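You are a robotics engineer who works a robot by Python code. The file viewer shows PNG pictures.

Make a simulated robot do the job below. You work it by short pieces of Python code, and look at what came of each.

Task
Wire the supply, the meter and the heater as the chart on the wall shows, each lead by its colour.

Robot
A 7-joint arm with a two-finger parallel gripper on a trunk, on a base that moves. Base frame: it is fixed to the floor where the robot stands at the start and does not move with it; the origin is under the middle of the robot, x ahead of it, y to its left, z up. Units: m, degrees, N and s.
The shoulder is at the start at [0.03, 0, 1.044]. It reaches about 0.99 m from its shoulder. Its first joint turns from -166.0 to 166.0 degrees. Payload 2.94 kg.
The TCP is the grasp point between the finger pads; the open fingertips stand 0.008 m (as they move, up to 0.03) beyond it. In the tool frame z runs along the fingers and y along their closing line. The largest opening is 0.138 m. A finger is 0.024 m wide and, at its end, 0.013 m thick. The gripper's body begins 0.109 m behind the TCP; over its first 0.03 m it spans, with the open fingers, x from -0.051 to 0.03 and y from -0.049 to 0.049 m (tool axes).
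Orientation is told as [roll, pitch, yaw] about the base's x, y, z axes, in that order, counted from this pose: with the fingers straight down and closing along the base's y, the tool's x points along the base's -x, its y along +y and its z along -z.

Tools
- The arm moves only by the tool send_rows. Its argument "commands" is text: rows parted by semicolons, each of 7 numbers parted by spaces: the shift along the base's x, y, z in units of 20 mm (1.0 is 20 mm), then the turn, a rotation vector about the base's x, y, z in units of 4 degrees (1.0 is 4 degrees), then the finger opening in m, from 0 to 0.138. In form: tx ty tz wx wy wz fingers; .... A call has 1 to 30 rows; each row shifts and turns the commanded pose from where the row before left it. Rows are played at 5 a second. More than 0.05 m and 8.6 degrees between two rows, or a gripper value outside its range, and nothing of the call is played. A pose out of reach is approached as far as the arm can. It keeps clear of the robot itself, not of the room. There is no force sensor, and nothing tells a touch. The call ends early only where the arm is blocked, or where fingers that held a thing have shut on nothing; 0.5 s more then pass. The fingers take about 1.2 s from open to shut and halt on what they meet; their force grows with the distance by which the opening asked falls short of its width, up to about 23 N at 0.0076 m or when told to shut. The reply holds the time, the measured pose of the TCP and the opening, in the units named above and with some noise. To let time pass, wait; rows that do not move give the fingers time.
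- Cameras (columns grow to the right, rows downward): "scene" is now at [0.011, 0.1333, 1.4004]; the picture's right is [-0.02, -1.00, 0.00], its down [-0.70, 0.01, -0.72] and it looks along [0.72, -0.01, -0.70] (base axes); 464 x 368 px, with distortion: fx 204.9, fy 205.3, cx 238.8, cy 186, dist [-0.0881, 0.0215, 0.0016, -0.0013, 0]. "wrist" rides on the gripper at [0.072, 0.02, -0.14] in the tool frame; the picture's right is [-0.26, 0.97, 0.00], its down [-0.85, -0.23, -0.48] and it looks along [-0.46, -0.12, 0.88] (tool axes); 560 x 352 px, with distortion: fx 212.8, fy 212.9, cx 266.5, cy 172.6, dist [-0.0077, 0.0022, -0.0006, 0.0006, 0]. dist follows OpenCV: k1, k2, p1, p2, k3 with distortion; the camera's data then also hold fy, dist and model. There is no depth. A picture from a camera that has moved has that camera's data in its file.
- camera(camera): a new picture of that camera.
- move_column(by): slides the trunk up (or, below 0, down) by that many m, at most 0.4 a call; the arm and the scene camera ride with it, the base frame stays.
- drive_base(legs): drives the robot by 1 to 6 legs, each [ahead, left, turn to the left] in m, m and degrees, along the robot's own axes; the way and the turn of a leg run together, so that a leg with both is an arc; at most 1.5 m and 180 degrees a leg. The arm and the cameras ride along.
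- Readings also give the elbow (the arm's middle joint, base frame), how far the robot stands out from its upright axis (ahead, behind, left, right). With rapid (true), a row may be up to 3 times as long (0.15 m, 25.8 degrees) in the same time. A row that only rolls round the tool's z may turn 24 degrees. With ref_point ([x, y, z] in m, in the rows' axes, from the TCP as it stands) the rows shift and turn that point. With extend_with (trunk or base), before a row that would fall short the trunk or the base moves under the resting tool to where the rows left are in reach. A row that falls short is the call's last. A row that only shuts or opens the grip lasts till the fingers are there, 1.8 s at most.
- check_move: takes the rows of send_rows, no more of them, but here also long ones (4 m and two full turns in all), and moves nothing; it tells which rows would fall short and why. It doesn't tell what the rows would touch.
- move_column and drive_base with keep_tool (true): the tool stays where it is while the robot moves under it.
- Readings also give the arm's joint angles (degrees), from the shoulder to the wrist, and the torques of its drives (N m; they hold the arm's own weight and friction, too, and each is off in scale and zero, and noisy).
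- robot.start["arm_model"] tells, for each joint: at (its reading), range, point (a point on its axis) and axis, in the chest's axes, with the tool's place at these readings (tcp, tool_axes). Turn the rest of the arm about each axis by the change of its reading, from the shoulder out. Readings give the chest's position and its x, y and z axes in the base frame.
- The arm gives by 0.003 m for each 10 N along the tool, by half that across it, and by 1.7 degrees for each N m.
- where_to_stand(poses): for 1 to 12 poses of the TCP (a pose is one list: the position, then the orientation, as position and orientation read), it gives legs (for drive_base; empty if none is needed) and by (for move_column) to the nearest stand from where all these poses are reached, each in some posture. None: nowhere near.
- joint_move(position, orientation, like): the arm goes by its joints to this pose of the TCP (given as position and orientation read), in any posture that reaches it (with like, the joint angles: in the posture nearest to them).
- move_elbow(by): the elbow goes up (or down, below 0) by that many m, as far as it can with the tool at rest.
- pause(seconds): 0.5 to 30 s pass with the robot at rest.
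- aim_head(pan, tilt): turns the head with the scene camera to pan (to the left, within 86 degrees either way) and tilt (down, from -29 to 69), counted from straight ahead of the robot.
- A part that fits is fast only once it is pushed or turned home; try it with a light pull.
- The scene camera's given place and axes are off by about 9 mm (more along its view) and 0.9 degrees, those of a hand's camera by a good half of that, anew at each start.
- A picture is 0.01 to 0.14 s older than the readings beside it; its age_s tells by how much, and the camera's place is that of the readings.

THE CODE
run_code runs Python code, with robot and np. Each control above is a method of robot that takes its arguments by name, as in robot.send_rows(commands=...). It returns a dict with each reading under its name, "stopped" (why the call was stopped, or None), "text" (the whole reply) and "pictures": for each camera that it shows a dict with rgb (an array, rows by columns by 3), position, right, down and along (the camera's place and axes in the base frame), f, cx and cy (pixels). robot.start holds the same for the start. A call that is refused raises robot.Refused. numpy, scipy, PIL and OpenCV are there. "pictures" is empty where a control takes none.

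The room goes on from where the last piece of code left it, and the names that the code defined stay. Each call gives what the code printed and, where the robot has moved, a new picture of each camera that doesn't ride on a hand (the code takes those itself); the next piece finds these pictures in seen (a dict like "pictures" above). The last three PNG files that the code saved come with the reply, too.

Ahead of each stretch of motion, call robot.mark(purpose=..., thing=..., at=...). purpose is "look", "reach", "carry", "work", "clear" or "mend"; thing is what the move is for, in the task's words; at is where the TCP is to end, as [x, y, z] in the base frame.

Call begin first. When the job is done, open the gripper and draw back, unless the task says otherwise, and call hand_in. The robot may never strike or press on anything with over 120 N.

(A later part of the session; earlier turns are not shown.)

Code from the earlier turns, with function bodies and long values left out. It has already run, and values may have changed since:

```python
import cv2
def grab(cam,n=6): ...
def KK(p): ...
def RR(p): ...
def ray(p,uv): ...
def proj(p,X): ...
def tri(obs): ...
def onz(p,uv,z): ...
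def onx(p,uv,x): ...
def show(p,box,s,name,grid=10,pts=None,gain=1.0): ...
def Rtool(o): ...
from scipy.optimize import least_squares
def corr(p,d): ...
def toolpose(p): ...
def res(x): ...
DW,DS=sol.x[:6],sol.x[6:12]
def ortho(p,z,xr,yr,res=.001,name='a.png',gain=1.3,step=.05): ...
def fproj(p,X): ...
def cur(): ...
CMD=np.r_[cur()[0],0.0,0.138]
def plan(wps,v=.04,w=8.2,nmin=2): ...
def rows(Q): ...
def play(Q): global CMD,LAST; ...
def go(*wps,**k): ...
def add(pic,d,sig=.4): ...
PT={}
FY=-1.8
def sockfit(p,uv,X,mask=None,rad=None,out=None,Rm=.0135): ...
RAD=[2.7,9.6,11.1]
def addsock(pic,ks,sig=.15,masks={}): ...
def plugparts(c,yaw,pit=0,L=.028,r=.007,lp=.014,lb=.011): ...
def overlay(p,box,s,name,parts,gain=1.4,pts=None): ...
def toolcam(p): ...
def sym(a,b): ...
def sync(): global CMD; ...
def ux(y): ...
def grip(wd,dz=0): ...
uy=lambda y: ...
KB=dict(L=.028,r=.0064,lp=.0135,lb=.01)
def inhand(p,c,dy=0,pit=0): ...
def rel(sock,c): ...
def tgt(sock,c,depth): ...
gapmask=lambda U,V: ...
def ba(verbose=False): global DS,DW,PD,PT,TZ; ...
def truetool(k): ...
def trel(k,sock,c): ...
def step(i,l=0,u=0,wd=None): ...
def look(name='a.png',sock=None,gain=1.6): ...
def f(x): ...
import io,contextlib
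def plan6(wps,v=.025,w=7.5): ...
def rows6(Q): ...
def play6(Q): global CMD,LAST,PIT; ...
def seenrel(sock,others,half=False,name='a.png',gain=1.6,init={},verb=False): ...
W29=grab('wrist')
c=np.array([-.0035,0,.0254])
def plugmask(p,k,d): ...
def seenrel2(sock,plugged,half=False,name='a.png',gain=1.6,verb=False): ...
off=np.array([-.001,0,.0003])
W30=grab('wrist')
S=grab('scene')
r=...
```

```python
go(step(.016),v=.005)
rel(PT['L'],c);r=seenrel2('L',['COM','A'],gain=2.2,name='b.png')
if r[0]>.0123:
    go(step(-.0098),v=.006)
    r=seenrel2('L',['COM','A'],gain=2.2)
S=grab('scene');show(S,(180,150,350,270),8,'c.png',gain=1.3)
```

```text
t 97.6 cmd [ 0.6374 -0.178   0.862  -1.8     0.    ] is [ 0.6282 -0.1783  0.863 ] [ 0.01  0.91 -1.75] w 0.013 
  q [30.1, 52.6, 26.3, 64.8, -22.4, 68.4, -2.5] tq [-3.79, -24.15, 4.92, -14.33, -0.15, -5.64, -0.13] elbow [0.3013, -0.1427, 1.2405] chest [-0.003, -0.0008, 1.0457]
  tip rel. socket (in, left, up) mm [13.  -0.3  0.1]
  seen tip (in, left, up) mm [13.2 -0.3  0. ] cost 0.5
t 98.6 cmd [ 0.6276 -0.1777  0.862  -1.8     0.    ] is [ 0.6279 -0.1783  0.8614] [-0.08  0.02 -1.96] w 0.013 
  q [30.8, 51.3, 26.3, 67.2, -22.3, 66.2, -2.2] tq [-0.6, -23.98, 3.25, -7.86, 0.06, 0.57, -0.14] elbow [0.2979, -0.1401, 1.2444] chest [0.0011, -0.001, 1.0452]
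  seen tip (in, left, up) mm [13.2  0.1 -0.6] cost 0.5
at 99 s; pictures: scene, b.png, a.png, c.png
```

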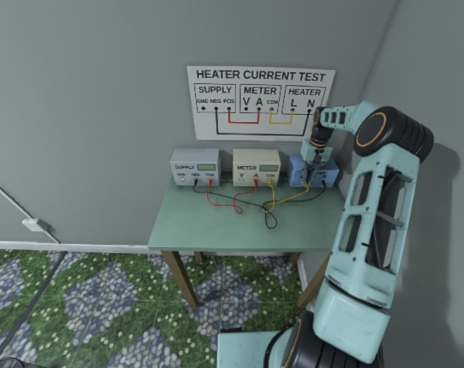

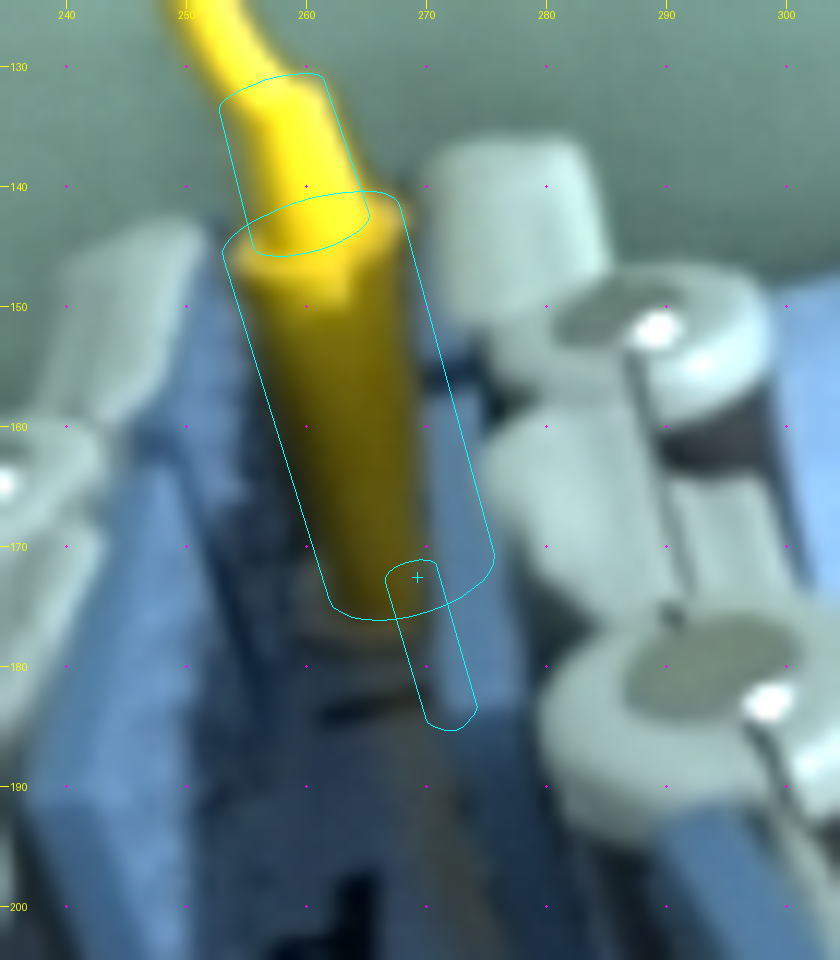

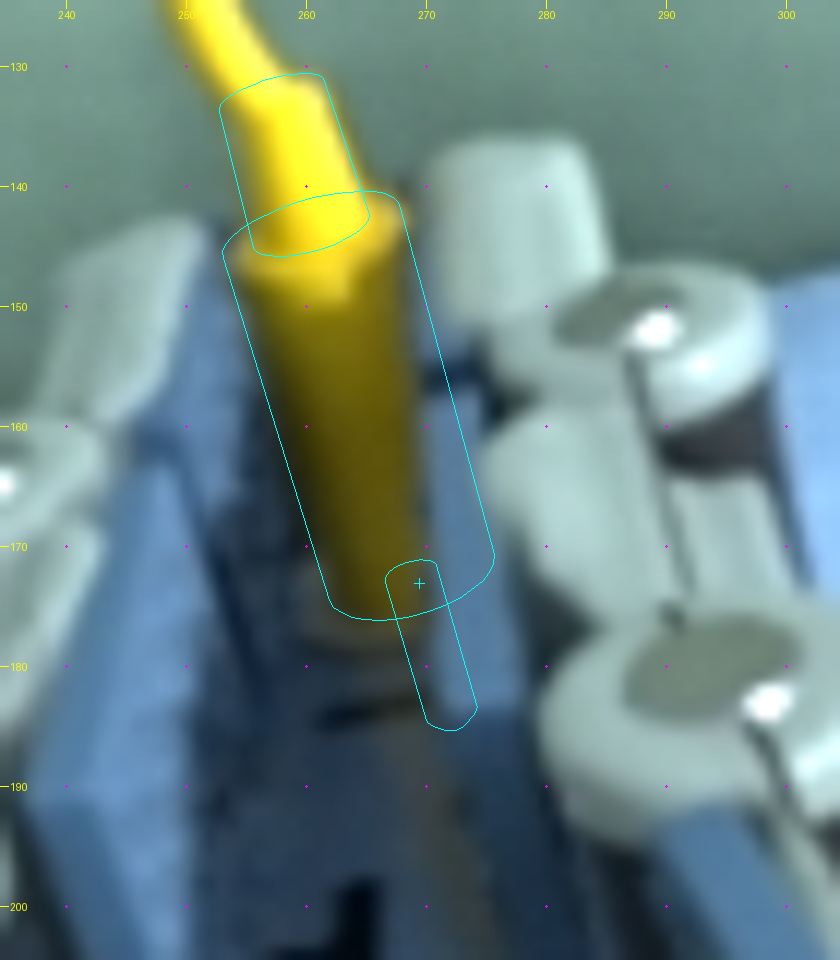

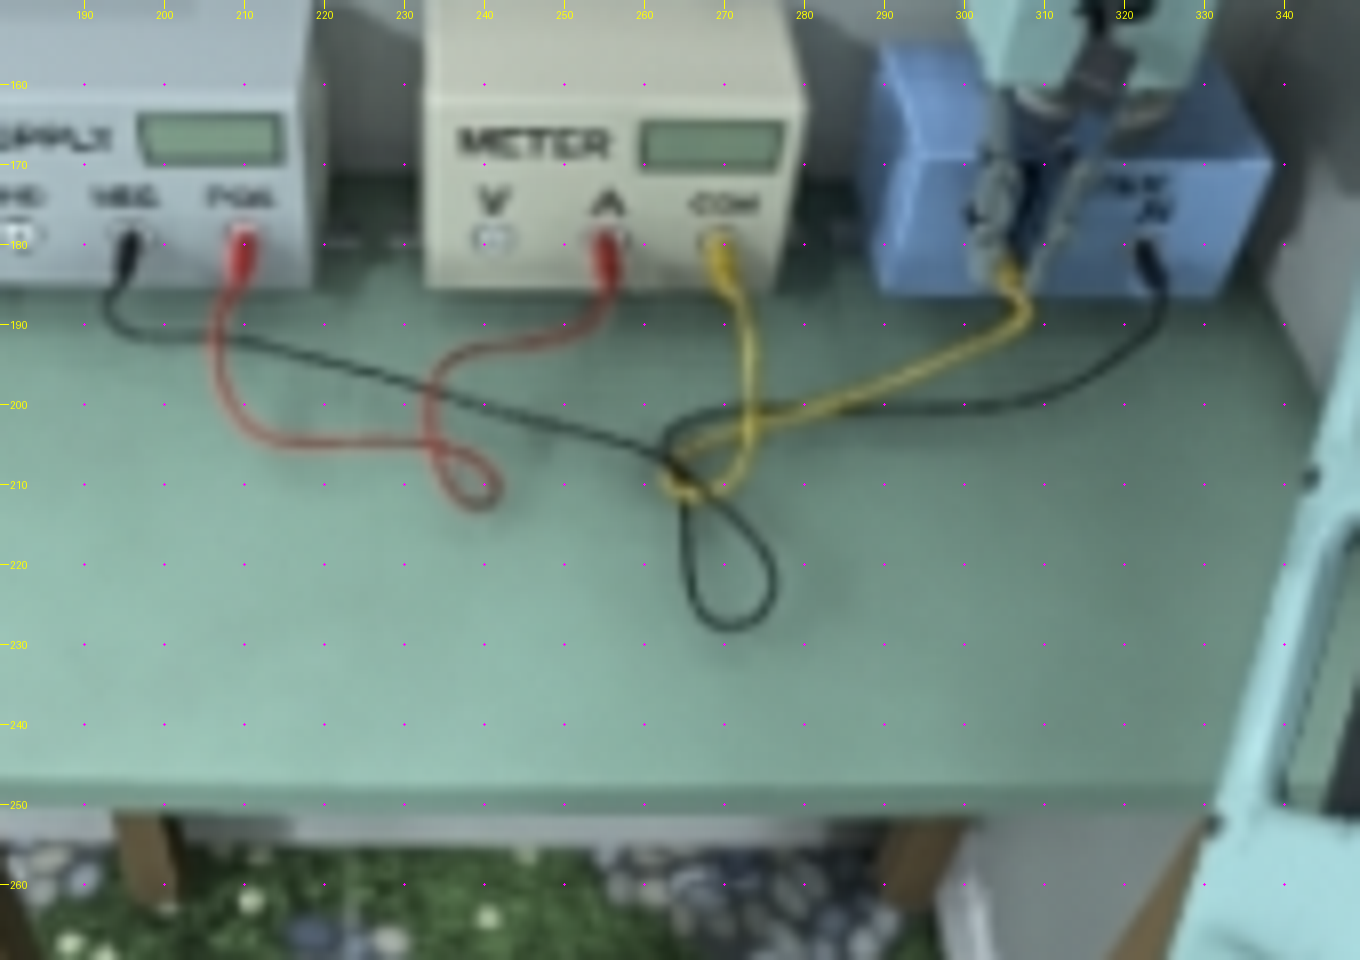

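```python
end=[.52,-.08,1.02,FY,.138]
robot.mark(purpose='clear',thing='yellow lead plug in heater L',at=end[:3])
a=np.array(step(.0005,wd=.024));play(np.array([CMD,a,a]))
go(step(-.008,0,.03),end,v=.03)
W31=grab('wrist');show(W31,(0,0,560,352),2.5,'a.png',grid=0,gain=1.3)
overlay(W31,(140,70,520,230),4,'b.png',[plugparts(PT[k]-.014*ux(FY),FY,**KB)[0] for k in ['NEG','POS','A','COM','L','N']],gain=1.4)
S=grab('scene');show(S,(160,55,360,260),6,'c.png',gain=1.3,grid=0)
```

```text
t 99.4 cmd [ 0.6281 -0.1777  0.862  -1.8     0.024 ] is [ 0.6269 -0.1787  0.8629] [ 0.02 -0.08 -1.86] w 0.0232 
  q [30.8, 51.2, 26.4, 67.5, -22.3, 66.1, -2.2] tq [-1.11, -22.5, 3.02, -7.95, -0.07, 0.12, -0.07] elbow [0.2953, -0.1382, 1.2492] chest [0.0006, -0.0009, 1.0453]
t 102.0 cmd [ 0.52  -0.08   1.02  -1.8    0.138] is [ 0.5196 -0.0804  1.0216] [-0.04 -0.23 -1.94] w 0.1375 
  q [34.9, 22.2, 33.6, 89.3, -12.6, 72.3, 2.6] tq [-1.62, -14.61, 2.19, -8.8, -0.05, 0.13, -0.11] elbow [0.1723, -0.0758, 1.3642] chest [0.0002, -0.0004, 1.0438]
at 102 s; pictures: scene, a.png, b.png, c.png
```

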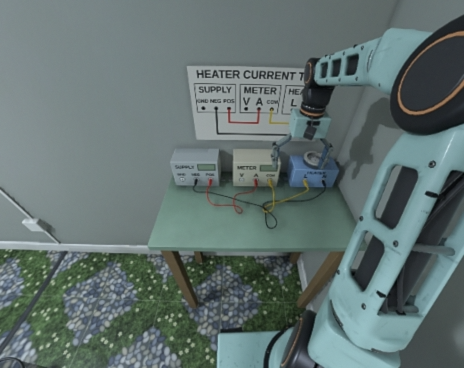

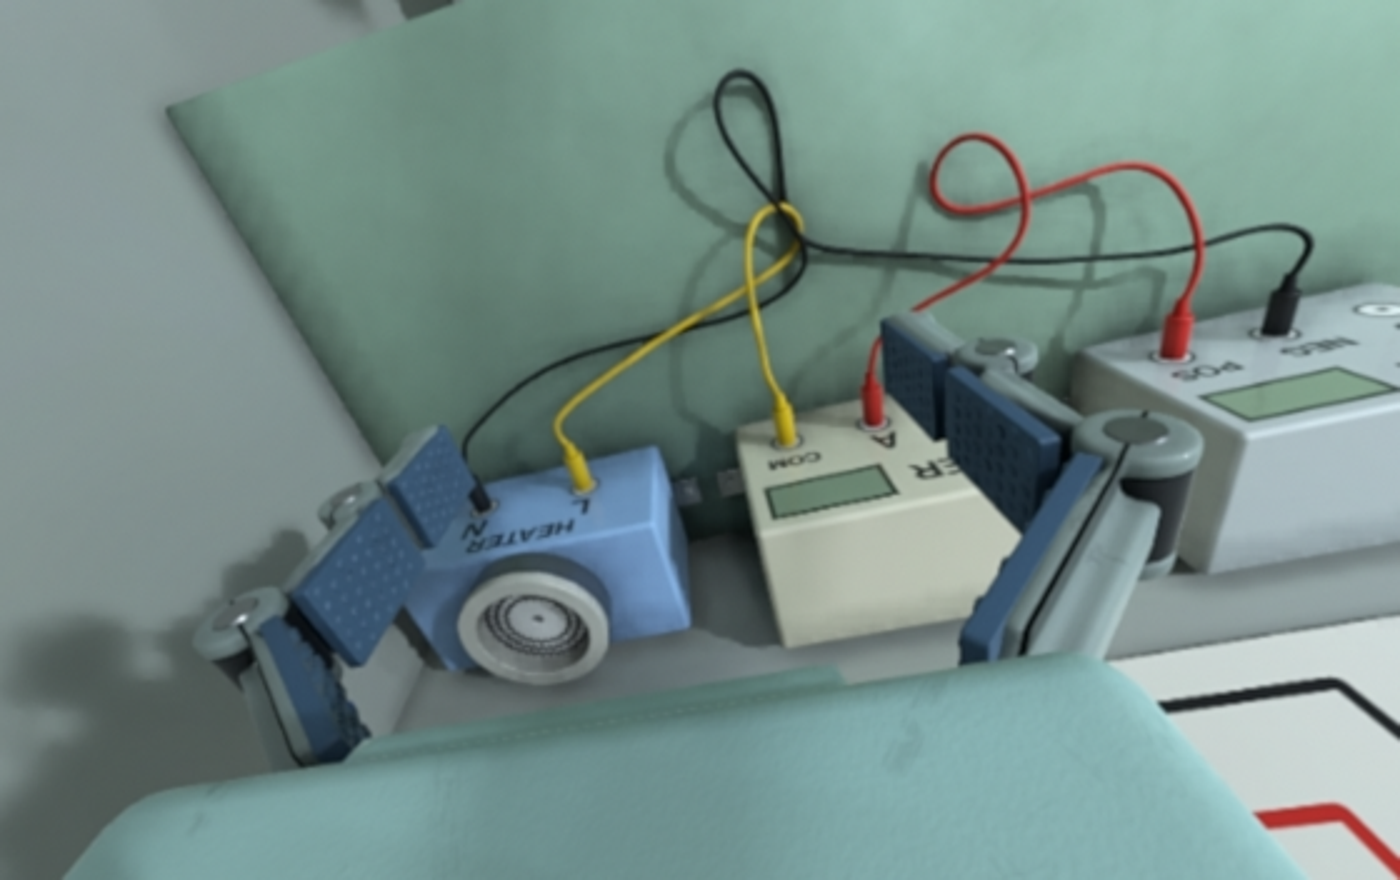

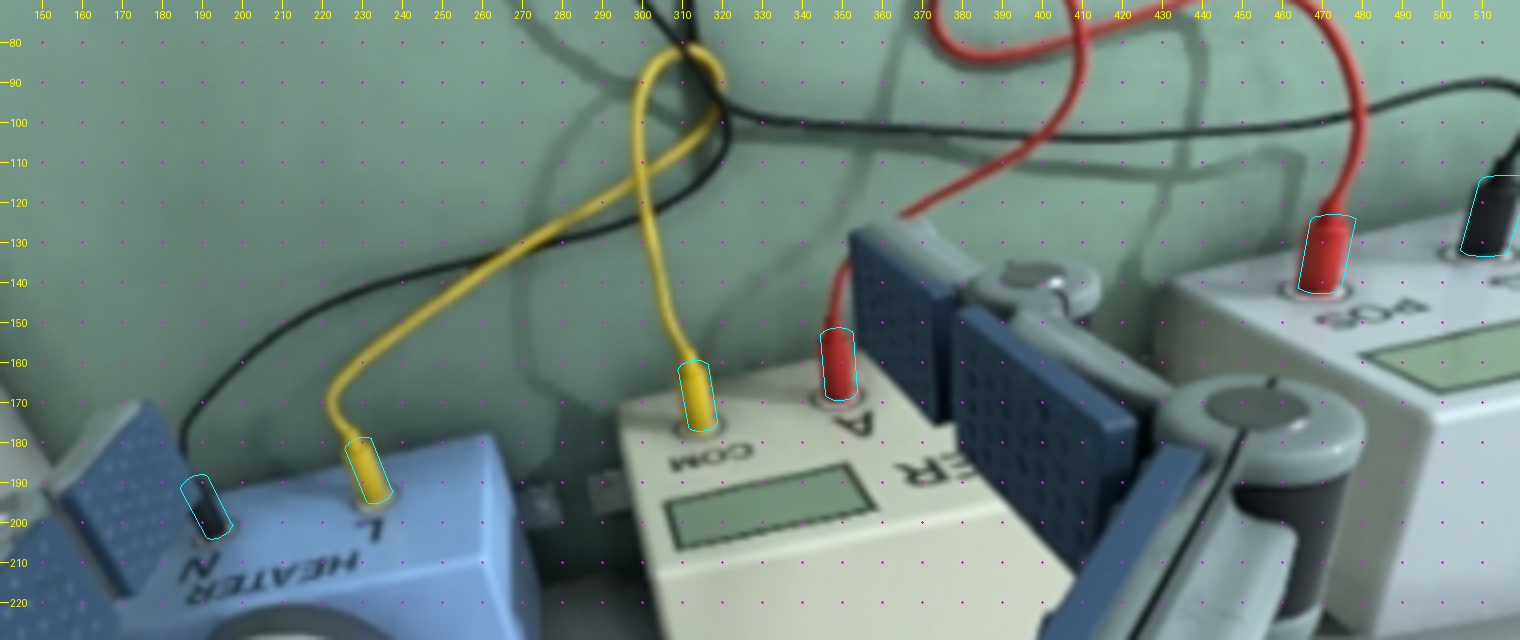

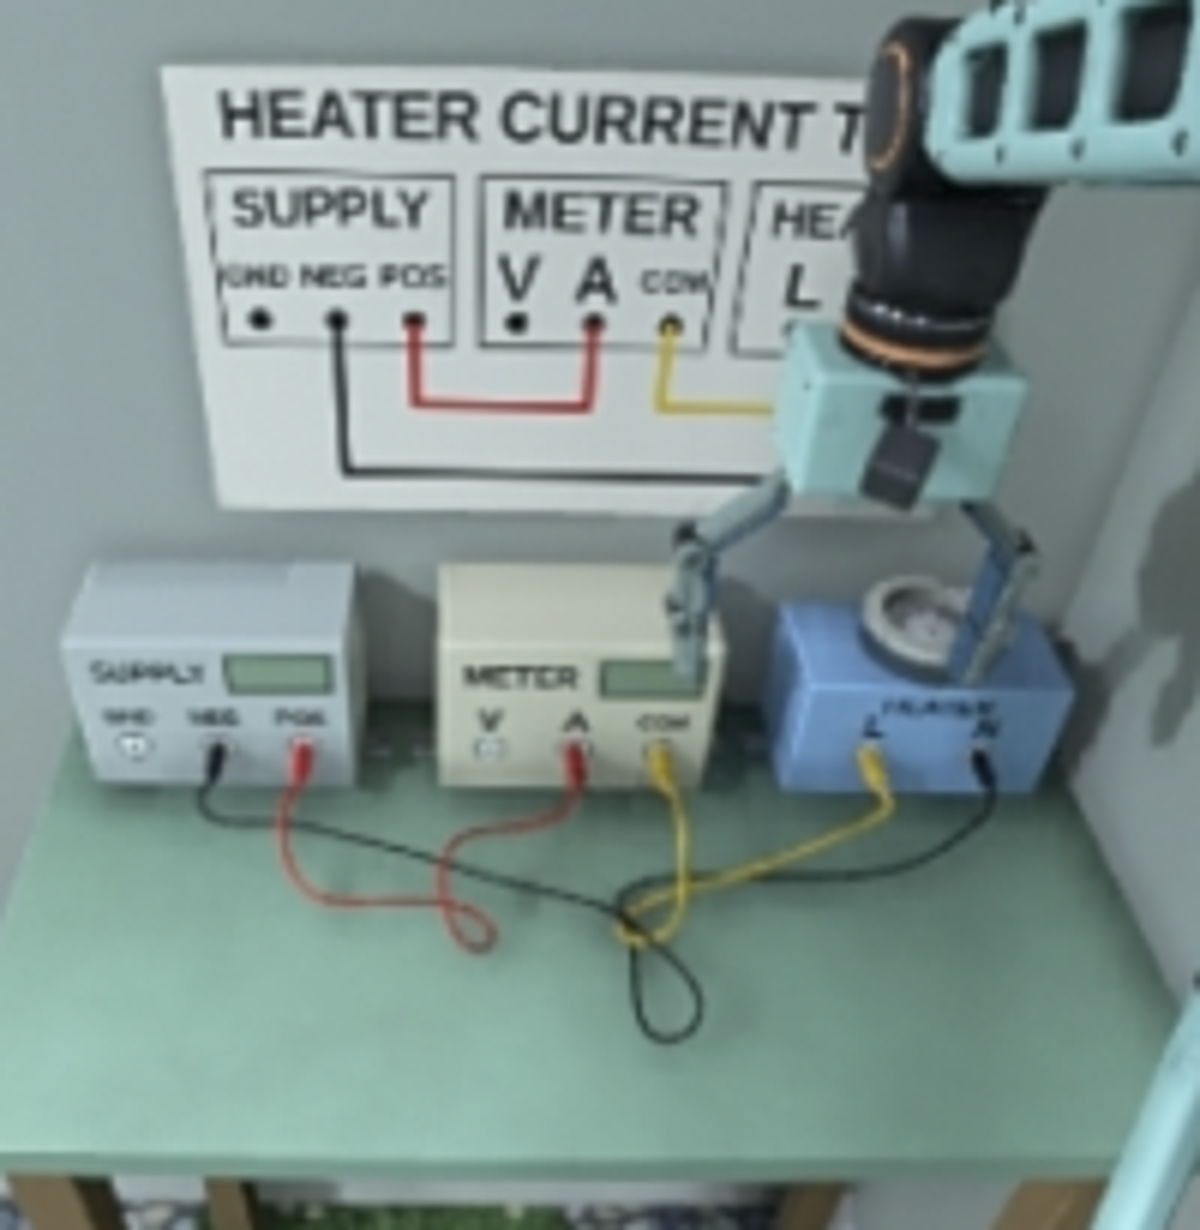

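Request:
hand_in()

```text
Handed in.
```

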